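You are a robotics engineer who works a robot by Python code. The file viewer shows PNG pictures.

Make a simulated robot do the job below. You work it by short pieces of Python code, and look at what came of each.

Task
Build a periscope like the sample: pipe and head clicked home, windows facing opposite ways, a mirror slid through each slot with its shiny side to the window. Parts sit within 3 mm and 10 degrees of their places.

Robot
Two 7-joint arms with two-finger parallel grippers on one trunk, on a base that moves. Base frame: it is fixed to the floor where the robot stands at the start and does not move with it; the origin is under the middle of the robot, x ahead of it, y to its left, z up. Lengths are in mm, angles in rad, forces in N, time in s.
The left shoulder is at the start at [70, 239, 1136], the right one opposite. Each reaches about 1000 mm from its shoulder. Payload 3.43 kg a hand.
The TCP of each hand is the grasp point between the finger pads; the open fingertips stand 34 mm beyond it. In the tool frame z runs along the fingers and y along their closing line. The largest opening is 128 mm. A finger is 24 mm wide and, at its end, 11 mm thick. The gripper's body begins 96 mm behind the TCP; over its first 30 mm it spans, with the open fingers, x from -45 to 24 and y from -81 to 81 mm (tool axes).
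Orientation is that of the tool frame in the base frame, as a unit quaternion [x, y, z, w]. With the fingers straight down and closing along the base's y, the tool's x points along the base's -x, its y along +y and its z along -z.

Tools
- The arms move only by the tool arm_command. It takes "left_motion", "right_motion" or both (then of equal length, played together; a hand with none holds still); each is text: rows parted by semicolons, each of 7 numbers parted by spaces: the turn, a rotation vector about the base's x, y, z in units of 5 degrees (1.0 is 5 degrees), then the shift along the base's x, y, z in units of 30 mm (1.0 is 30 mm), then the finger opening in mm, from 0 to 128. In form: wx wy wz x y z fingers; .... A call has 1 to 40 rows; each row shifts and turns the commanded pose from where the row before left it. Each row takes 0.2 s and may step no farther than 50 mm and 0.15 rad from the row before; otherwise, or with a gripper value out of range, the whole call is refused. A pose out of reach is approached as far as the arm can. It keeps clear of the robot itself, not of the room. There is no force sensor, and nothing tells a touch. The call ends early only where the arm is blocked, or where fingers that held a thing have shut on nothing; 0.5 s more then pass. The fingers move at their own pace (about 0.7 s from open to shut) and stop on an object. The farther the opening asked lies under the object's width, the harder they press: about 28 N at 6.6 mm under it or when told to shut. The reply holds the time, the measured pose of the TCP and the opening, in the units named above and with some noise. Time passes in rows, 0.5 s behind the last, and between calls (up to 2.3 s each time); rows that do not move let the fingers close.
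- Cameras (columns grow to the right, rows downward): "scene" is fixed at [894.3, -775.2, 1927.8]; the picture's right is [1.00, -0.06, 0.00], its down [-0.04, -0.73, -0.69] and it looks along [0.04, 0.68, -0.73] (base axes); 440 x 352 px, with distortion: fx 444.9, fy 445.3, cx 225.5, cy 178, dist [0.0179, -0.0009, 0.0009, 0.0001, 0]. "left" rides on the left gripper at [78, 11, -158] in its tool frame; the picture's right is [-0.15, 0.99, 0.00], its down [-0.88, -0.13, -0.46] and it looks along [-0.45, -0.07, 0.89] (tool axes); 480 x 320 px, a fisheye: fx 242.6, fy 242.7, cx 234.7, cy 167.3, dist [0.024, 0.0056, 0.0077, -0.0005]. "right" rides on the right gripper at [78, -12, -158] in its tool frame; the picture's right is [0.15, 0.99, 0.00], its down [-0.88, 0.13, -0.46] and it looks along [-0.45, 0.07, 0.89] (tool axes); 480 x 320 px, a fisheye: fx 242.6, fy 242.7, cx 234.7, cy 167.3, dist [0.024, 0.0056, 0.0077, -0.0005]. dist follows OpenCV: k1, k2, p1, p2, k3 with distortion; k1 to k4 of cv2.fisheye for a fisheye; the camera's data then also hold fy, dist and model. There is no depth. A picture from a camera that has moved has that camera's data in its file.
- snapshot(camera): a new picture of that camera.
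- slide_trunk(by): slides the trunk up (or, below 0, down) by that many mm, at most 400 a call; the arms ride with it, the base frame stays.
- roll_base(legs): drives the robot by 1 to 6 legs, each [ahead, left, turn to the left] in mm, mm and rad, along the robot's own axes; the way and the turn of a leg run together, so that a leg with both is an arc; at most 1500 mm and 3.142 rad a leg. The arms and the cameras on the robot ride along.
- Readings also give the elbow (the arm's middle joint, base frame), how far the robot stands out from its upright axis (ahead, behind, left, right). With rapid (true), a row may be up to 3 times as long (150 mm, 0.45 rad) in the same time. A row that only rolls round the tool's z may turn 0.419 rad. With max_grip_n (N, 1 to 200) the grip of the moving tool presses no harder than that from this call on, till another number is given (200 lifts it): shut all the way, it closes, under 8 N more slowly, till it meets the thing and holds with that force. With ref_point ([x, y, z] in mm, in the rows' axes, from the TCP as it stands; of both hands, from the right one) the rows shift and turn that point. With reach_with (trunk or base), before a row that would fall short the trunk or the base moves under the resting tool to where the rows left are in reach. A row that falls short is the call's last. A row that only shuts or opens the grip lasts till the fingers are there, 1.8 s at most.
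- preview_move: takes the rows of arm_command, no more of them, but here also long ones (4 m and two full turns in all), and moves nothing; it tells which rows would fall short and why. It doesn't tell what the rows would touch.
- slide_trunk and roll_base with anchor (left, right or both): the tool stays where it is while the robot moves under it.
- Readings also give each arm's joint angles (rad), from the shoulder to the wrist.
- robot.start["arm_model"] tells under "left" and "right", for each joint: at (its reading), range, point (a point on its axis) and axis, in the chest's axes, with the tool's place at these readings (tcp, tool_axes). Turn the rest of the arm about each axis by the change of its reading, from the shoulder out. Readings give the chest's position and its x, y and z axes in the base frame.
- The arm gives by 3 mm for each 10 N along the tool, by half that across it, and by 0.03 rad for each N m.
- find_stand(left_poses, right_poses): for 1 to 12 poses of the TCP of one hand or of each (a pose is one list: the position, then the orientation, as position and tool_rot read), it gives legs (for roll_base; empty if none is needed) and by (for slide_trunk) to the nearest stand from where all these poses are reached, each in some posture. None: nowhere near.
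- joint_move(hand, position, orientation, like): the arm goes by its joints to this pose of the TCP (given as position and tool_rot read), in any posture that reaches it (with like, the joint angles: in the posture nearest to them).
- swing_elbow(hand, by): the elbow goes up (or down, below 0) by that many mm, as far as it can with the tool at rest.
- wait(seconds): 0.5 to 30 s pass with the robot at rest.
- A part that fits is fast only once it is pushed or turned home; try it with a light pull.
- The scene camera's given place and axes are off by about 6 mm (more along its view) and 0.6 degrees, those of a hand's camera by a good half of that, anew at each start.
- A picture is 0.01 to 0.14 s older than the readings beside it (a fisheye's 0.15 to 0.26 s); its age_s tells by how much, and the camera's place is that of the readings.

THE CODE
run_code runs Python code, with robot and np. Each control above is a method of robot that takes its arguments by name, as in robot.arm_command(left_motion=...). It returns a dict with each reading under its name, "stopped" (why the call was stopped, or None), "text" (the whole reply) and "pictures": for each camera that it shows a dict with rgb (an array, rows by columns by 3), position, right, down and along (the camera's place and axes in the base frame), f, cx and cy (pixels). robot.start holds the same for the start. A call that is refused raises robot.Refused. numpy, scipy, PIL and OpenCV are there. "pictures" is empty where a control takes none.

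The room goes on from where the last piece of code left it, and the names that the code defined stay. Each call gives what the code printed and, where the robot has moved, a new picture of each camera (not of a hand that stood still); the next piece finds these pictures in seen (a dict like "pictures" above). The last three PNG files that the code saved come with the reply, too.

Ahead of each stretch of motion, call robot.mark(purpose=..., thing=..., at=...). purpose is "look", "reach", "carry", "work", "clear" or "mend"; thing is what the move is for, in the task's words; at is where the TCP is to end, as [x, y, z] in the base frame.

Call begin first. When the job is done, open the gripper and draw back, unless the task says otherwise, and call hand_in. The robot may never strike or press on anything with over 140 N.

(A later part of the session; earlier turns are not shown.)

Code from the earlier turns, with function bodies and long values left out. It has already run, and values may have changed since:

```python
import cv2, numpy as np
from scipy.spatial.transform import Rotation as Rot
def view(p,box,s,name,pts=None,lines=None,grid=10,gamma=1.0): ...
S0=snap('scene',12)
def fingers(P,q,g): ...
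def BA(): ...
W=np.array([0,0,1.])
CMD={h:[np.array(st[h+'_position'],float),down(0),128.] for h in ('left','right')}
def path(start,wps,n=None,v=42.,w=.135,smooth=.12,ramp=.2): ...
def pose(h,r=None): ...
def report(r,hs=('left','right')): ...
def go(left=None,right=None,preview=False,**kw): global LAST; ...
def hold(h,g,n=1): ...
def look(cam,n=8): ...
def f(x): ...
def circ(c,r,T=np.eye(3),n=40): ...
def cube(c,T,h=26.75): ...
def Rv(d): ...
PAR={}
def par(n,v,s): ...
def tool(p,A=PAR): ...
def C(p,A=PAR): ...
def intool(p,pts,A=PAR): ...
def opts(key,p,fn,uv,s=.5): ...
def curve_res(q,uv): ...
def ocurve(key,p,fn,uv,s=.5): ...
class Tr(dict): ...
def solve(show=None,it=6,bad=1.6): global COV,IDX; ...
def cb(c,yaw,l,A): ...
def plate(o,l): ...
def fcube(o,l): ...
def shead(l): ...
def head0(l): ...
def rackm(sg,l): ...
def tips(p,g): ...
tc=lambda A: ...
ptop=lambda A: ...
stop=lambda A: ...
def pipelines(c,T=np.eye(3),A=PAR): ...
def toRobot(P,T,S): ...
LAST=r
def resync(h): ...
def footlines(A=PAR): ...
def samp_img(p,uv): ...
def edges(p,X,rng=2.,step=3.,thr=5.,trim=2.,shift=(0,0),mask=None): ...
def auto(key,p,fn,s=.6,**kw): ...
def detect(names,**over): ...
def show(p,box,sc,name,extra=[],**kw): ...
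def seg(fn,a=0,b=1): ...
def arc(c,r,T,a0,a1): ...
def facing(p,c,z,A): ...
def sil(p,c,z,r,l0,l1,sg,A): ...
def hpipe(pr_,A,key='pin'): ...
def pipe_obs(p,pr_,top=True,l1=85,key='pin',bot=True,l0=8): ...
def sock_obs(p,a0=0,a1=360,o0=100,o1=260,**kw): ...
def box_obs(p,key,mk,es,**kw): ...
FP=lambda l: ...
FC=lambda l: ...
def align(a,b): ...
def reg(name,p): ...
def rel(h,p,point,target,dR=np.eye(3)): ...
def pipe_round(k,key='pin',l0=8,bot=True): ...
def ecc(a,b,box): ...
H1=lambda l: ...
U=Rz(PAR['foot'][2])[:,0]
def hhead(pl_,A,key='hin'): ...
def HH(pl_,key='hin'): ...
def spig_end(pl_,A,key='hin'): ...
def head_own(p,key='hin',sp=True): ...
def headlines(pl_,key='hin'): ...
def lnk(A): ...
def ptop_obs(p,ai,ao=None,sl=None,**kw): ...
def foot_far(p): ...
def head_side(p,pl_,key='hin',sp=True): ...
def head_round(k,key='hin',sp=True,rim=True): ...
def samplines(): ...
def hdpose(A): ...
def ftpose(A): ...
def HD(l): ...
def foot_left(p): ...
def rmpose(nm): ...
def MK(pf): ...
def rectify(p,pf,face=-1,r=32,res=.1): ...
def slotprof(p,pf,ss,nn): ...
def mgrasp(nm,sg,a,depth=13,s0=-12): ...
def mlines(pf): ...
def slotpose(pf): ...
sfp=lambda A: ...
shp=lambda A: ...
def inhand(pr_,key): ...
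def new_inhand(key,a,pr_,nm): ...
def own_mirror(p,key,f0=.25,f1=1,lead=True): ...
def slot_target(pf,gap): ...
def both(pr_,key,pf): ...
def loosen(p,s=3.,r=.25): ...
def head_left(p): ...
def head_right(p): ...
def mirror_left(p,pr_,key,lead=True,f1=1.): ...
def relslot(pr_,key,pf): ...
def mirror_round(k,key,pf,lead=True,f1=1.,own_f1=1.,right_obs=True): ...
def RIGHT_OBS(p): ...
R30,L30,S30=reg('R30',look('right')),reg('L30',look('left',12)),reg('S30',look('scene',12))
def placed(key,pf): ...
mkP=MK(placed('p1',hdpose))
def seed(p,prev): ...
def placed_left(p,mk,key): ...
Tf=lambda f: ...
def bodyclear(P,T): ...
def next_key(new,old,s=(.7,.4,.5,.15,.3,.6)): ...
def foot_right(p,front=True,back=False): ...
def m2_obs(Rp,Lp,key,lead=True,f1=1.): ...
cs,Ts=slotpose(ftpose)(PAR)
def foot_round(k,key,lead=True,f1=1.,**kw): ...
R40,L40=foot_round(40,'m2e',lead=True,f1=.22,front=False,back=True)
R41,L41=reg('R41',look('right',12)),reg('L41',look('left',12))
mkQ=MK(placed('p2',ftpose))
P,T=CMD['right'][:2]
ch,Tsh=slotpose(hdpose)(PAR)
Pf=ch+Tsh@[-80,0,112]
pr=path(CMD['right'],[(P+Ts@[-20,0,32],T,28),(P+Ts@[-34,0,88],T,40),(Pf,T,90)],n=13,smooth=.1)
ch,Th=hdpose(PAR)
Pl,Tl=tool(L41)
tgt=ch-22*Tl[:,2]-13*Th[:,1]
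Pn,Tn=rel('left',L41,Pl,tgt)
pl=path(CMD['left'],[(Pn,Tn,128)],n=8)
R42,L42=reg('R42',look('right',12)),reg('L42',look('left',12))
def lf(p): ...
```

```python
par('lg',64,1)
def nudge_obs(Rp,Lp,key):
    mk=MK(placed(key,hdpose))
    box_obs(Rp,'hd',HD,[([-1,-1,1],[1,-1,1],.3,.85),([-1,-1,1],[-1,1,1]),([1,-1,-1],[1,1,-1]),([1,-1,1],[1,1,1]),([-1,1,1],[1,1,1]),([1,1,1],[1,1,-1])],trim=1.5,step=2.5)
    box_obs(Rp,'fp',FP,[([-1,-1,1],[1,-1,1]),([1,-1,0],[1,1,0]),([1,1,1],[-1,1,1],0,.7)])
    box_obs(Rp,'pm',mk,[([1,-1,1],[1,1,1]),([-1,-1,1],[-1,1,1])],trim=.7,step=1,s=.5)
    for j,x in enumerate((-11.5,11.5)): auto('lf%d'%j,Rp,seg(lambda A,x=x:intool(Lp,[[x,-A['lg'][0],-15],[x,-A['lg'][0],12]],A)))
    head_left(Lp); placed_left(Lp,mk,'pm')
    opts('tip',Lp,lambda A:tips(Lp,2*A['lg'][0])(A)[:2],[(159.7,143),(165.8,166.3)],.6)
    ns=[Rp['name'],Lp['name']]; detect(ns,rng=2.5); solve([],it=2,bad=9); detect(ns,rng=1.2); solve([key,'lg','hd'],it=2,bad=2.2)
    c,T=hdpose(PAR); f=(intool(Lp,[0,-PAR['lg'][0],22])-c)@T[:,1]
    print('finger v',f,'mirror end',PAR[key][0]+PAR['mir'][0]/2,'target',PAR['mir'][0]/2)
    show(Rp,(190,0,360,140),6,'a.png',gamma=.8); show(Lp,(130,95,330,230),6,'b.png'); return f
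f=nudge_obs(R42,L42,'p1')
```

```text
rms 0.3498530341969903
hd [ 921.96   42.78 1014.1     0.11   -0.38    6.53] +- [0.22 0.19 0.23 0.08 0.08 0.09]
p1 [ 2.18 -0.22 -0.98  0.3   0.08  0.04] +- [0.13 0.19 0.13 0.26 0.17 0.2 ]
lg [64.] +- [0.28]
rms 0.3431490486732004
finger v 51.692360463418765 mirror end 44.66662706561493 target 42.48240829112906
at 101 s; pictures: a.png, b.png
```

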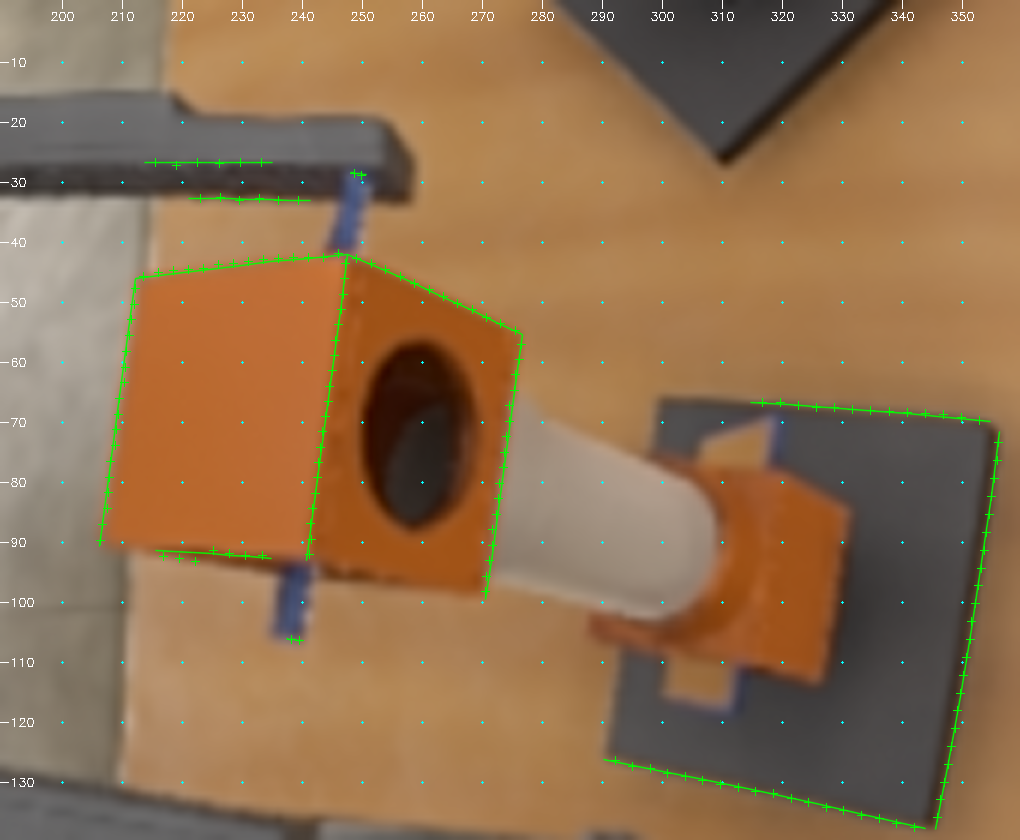

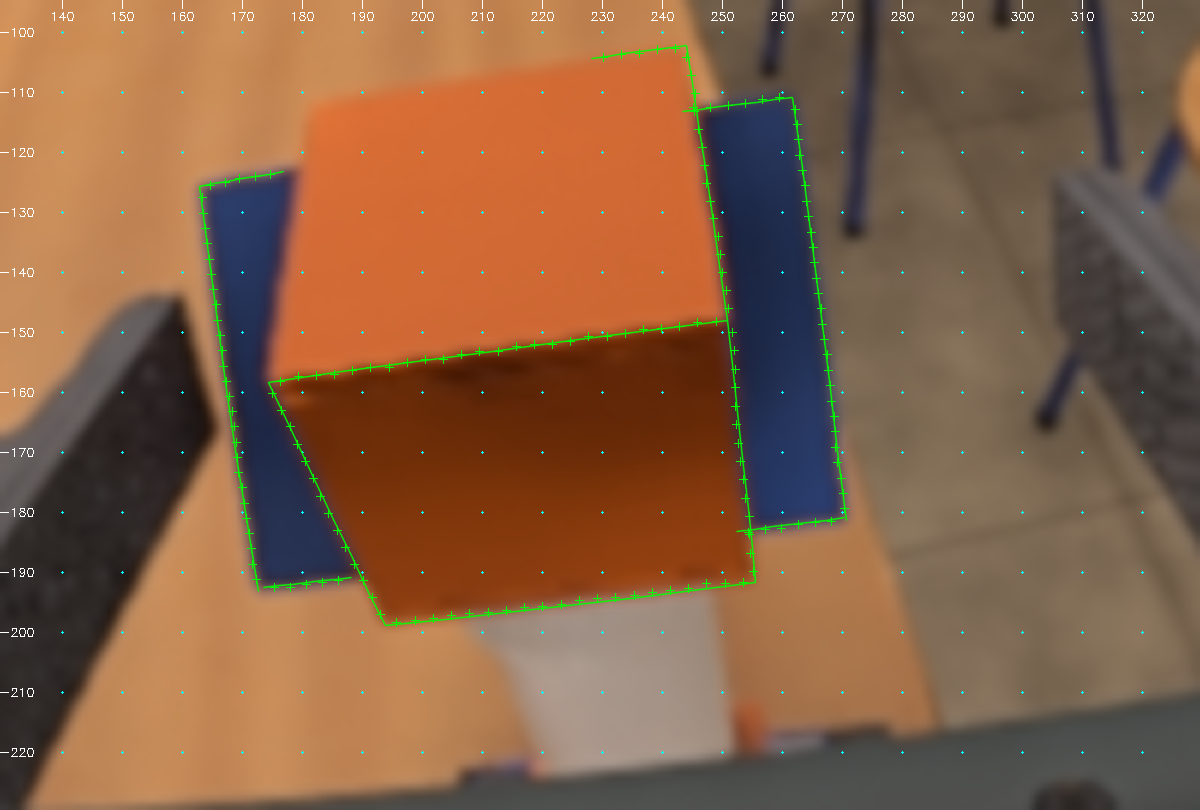

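```python
P,T=CMD['left'][:2]; vv=hdpose(PAR)[1][:,1]
robot.mark(purpose='mend',thing='mirror for the head',at=(P-8.7*vv).tolist())
r=go(left=[(P-vv*d,T,128) for d in (2.5,5,6.7,7.8,8.7)])
R43,L43=reg('R43',look('right',12)),reg('L43',look('left',12)); loosen(R43); loosen(L43); seed(R43,R42); seed(L43,L42)
par('p1n',[.5,-.3,-.9,0,0,0],[3,.4,2,.3,1,.3])
f=nudge_obs(R43,L43,'p1n')
```

```text
t 102.8 stopped None
left [ 904.4   19.  1022.7] err [-2.08  1.11 -1.98] rot err deg [-0.17 -0.04  0.2 ] gap 126.6 q [1.091, 0.227, -1.1, 2.103, -2.482, 1.094, 0.602] elb [409.3, 108.8, 960.2]
rms 0.34576831729791296
hd [ 921.98   42.78 1014.08    0.12   -0.37    6.56] +- [0.22 0.19 0.23 0.08 0.08 0.09]
lg [63.88] +- [0.21]
p1n [ 0.17 -0.19 -1.19  0.03  0.07 -0.03] +- [0.18 0.36 0.17 0.3  0.23 0.29]
rms 0.34372956394007104
finger v 43.90054791911743 mirror end 42.66270625635409 target 42.49596564844807
at 103 s; pictures: scene, left, a.png, b.png
```

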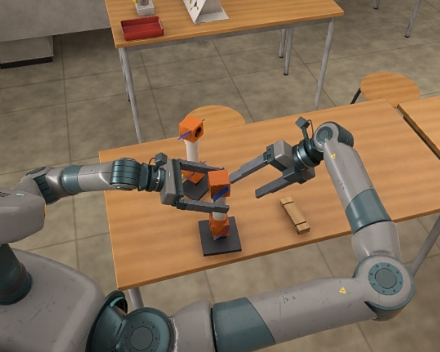

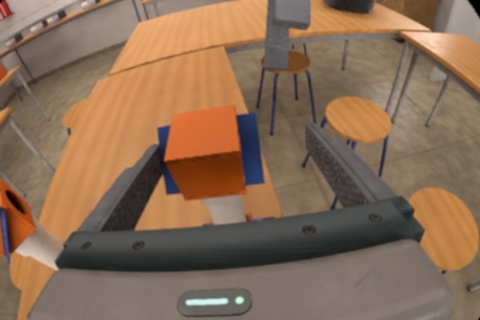

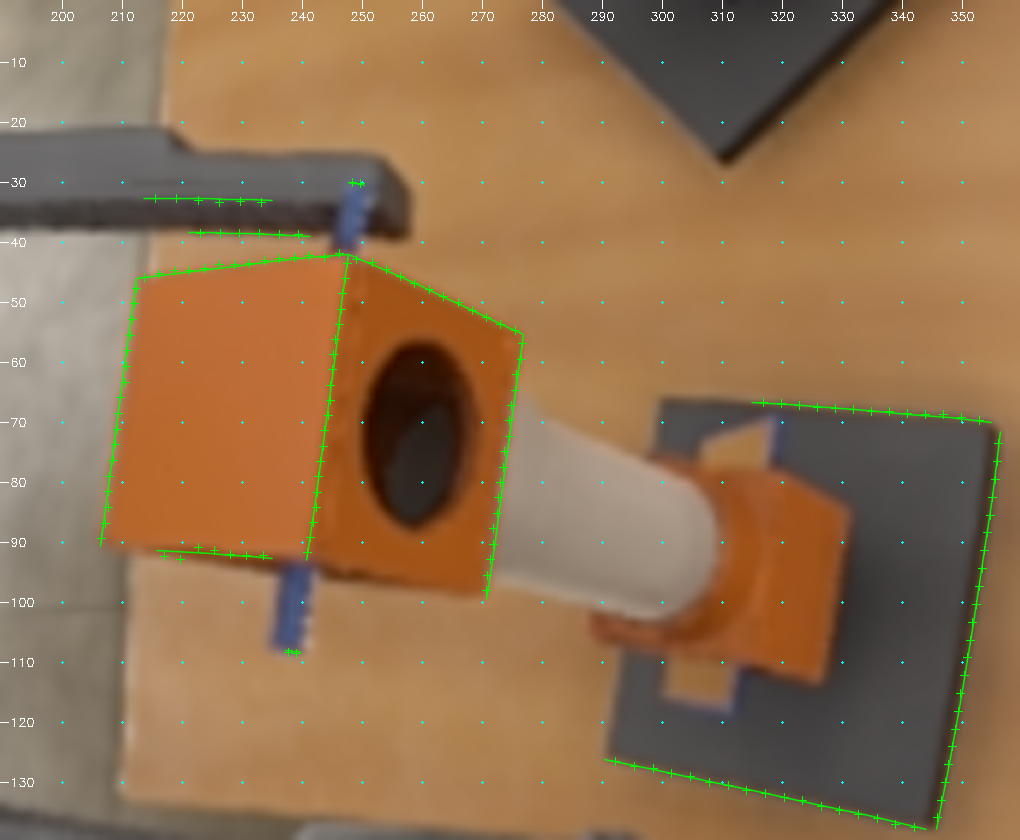

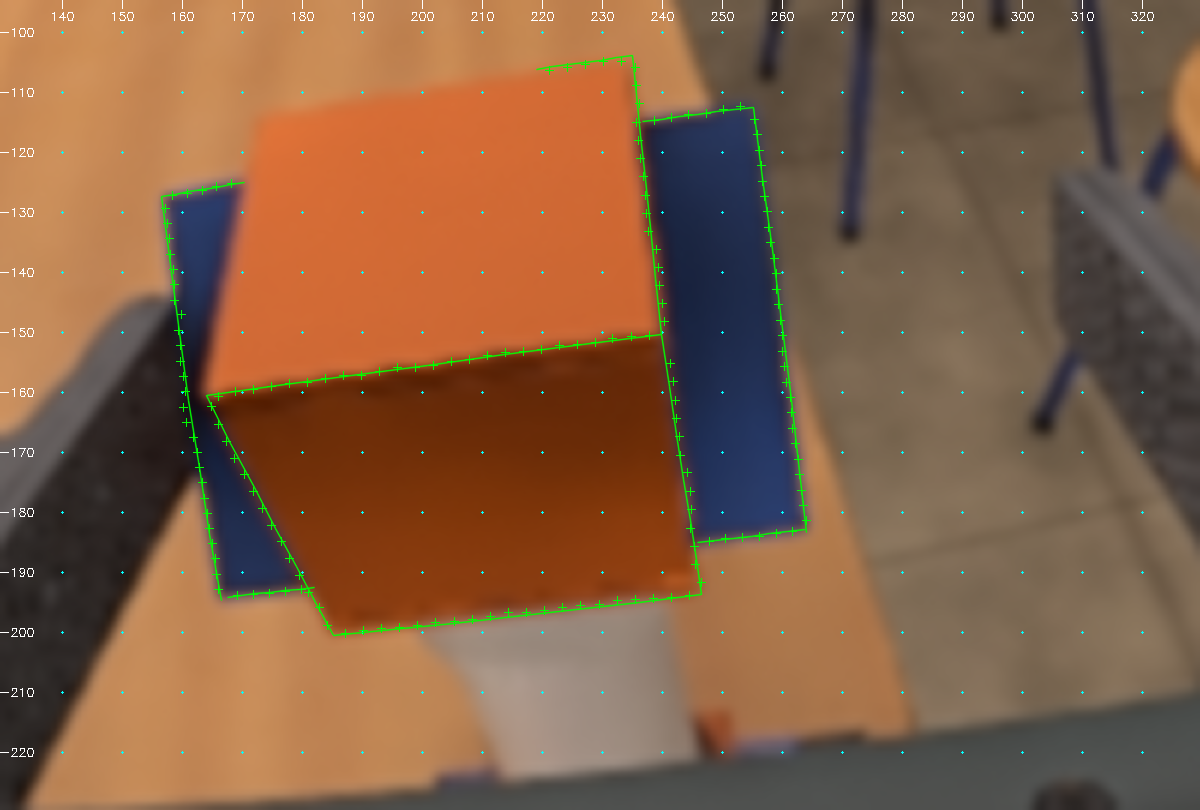

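```python
P,T=CMD['left'][:2]; Pr_,Tr2=CMD['right'][:2]
pl=[(P+vv*d,T,128) for d in (3,7,10)]; pl+=path(pl[-1],[(P+vv*16-U*125-W*12,T,128)],n=8)
pr=path(CMD['right'],[(Pr_-Tr2[:,2]*55,Tr2,128)],n=11)
go(pl,pr,preview=True)
robot.mark(purpose='clear',thing='periscope',at=pl[-1][0].tolist())
r=go(pl,pr)
R44,L44,S44=reg('R44',look('right',12)),reg('L44',look('left',12)),reg('S44',look('scene',12)); loosen(R44); loosen(L44); seed(R44,R43); seed(L44,L43)
mkN=MK(placed('p1n',hdpose)); par('p2n',PAR['p2'],[3,.4,2,.3,1,.3]); mkQ2=MK(placed('p2n',ftpose))
head_left(L44); foot_left(L44); placed_left(L44,mkN,'pm')
box_obs(L44,'qm',mkQ2,[([1,1,-1],[1,1,1],.7,1),([-1,1,-1],[-1,1,1],.7,1),([-1,1,1],[1,1,1],0,.16),([-1,1,1],[1,1,1],.85,1)],step=2,trim=1.5)
box_obs(L44,'sh',shead,[([1,1,1],[1,1,-1]),([1,1,1],[-1,1,1]),([-1,1,1],[-1,-1,1]),([-1,-1,1],[-1,-1,-1]),([1,1,-1],[1,-1,-1]),([1,-1,-1],[-1,-1,-1],0,.7)])
for p in (R43,R44):
    box_obs(p,'fc',FC,[([1,-1,-1],[1,1,-1]),([1,1,-1],[1,1,1]),([1,-1,-1],[1,-1,1])])
box_obs(R44,'hd',HD,[([-1,-1,1],[-1,1,1]),([1,-1,-1],[1,1,-1]),([1,-1,1],[1,1,1]),([-1,1,1],[1,1,1]),([1,1,1],[1,1,-1])],trim=1.5,step=2.5)
box_obs(R44,'fp',FP,[([-1,-1,1],[1,-1,1]),([1,-1,0],[1,1,0]),([1,1,1],[-1,1,1],0,.7)])
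ns=['R44','L44']; detect(ns,rng=2.5); solve([],it=2,bad=9); detect(ns+['R43'],rng=1.2); solve(['p1n','p2n','hd','foot','samp','zh','zt'],it=2,bad=2.2)
print('head top',PAR['hd'][2]+PAR['h'],'sample',PAR['zt']+PAR['zh'])
print('sample shift px',ecc(S0,S44,(180,110,210,150)),'foot plate',ecc(S0,S44,(196,240,245,260)))
ml=mlines(placed('p2n',ftpose))+mlines(placed('p1n',hdpose))
view(C(L44),(0,25,300,235),4,'a.png',lines=ml,grid=0,gamma=.85)
view(C(R44),(195,15,350,135),7,'b.png',lines=ml,grid=0,gamma=.85)
view(S44,(150,100,330,270),6,'c.png',grid=0)
```

```text
11 rows: every row is in reach
t 105.9 stopped None
left [ 779.4   20.5 1011.5] err [-1.02  0.41 -1.19] rot err deg [-0.2  -0.04  0.04] gap 126.5 q [1.016, 0.511, -1.042, 2.382, -2.412, 1.075, 0.618] elb [283.5, 110.2, 947.7]
right [1045.2  -34.5 1133.1] err [-2.92  0.86  1.24] rot err deg [-0.01  0.17 -0.21] gap 126.8 q [1.894, 1.108, -1.611, 1.527, -0.658, 1.578, 0.138] elb [1193.9, -397.1, 1209.6]
rms 0.35776492516184
zt [762.64] +- [0.35]
samp [846.6  277.88 -37.11] +- [0.31 0.39 0.16]
foot [921.82  43.09   6.33] +- [0.2  0.18 0.06]
zh [277.66] +- [0.44]
hd [ 921.99   42.78 1014.06    0.11   -0.37    6.55] +- [0.22 0.18 0.23 0.07 0.07 0.09]
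p1n [-0.3  -0.14 -1.14  0.12  0.17 -0.07] +- [0.15 0.32 0.15 0.29 0.19 0.28]
p2n [ 1.78 -0.36 -0.49 -0.01  0.05 -0.04] +- [0.45 0.4  0.47 0.3  0.55 0.3 ]
rms 0.3436497998364002
head top [1040.85] sample [1040.29]
sample shift px [ 0.3  -0.05] foot plate [ 0.16 -0.1 ]
at 106 s; pictures: scene, right, left, a.png, b.png, c.png
```

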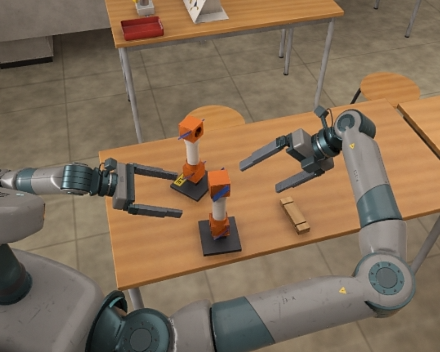

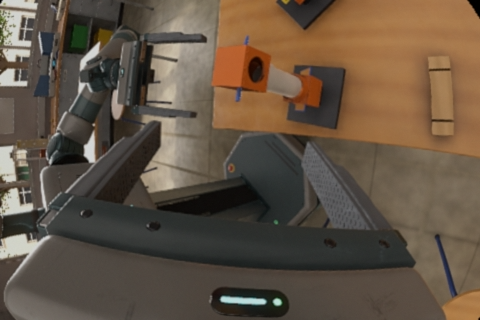

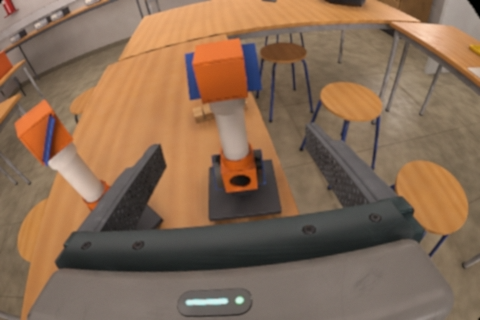

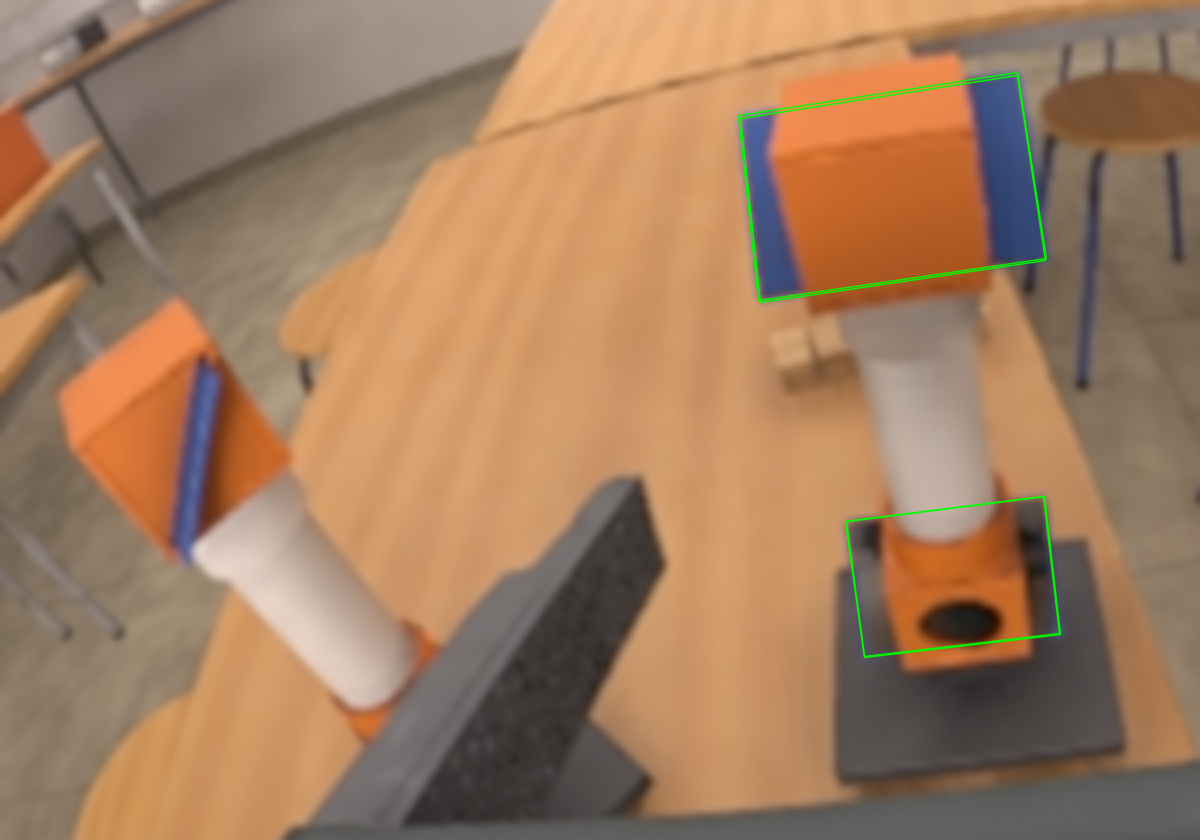

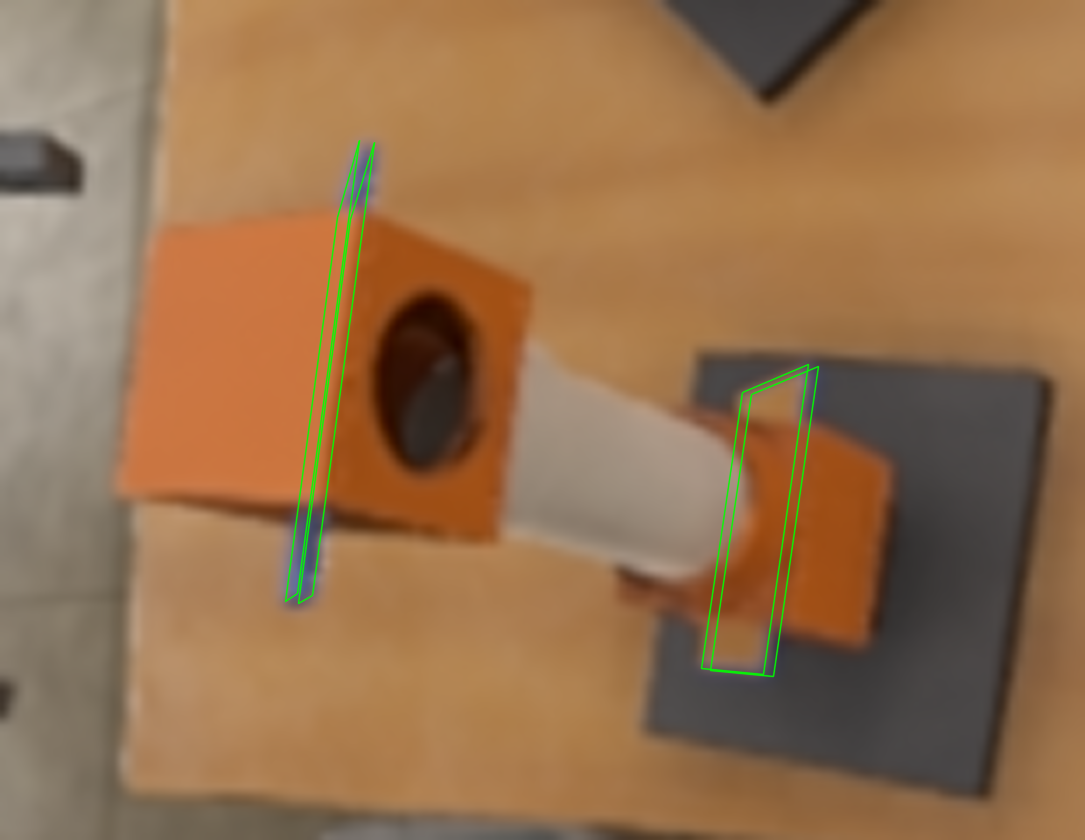

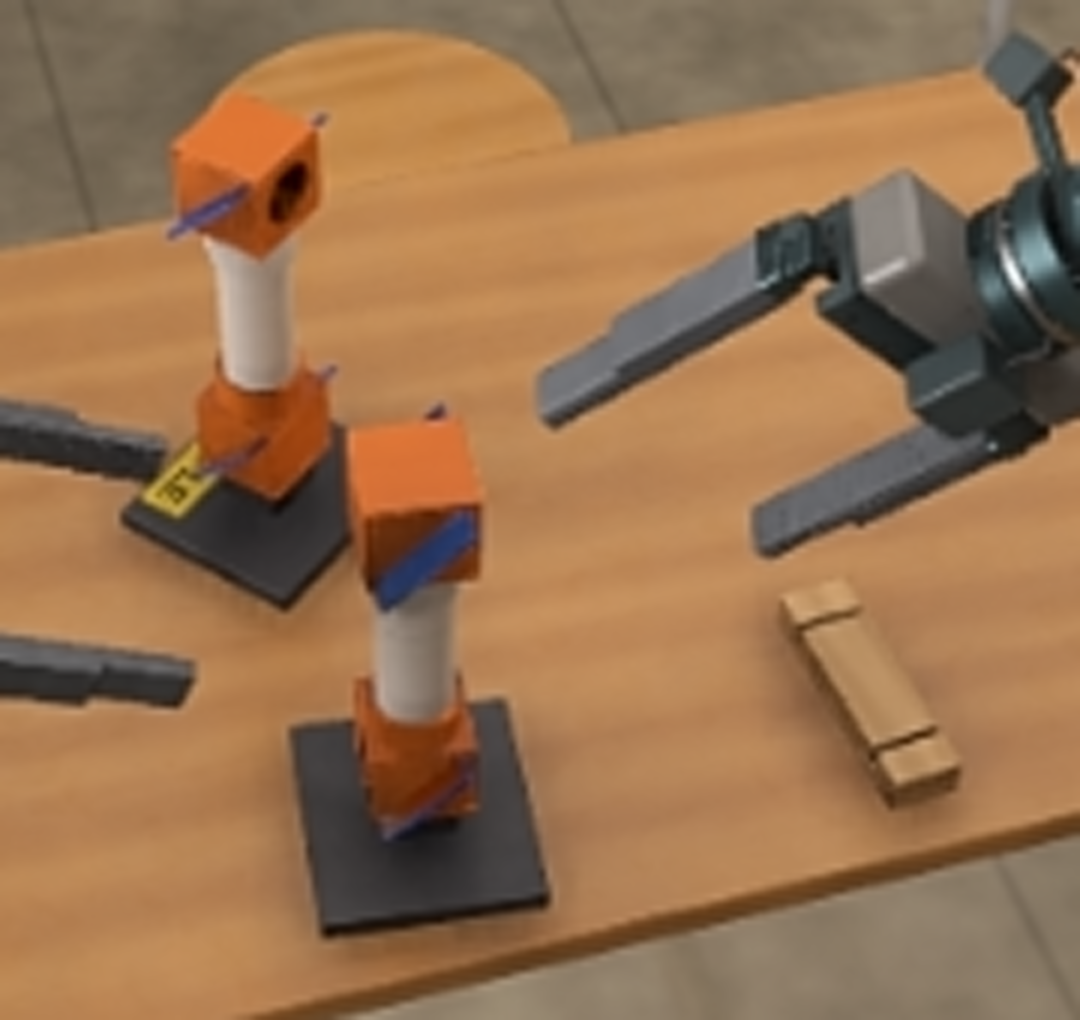

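```python
for p in (R42,R43,R44):
    box_obs(p,'qm',mkQ2,[([1,1,-1],[1,1,1],.1,.85),([-1,1,-1],[-1,1,1],.1,.85),([-1,1,-1],[1,1,-1],0,.15)],step=1.5,trim=1.2)
detect(['R42','R43','R44'],rng=1.3); solve(['p1n','p2n','p2'],it=2,bad=2.2)
print('offsets mm: head mirror %.1f, foot mirror %.1f'%(np.linalg.norm(PAR['p1n'][:3]),np.linalg.norm(PAR['p2n'][:3])),'window angle off',PAR['hd'][5]-PAR['foot'][2])
show(R43,(280,55,350,130),13,'a.png',gamma=.8)
```

```text
p2 [ 1.37 -0.36  0.3  -0.01 -0.02 -0.04] +- [0.38 0.22 0.77 0.28 0.98 0.2 ]
p1n [-0.3  -0.13 -1.15  0.12  0.17 -0.06] +- [0.15 0.32 0.15 0.29 0.19 0.28]
p2n [ 1.81 -0.2  -0.73  0.15 -0.16 -0.41] +- [0.25 0.3  0.46 0.29 0.47 0.27]
rms 0.3432274214916474
offsets mm: head mirror 1.2, foot mirror 2.0 window angle off 0.22815087635853626
at 106 s; pictures: a.png
```

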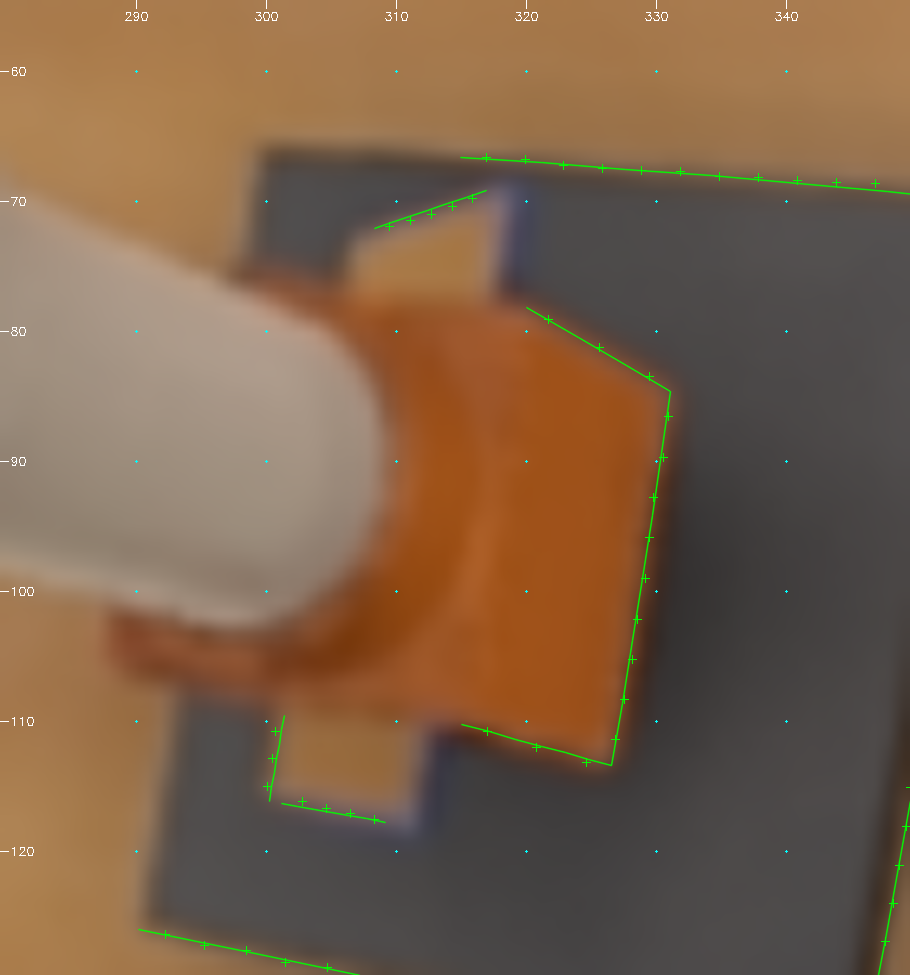

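Request:
hand_in()

```text
Handed in.
```

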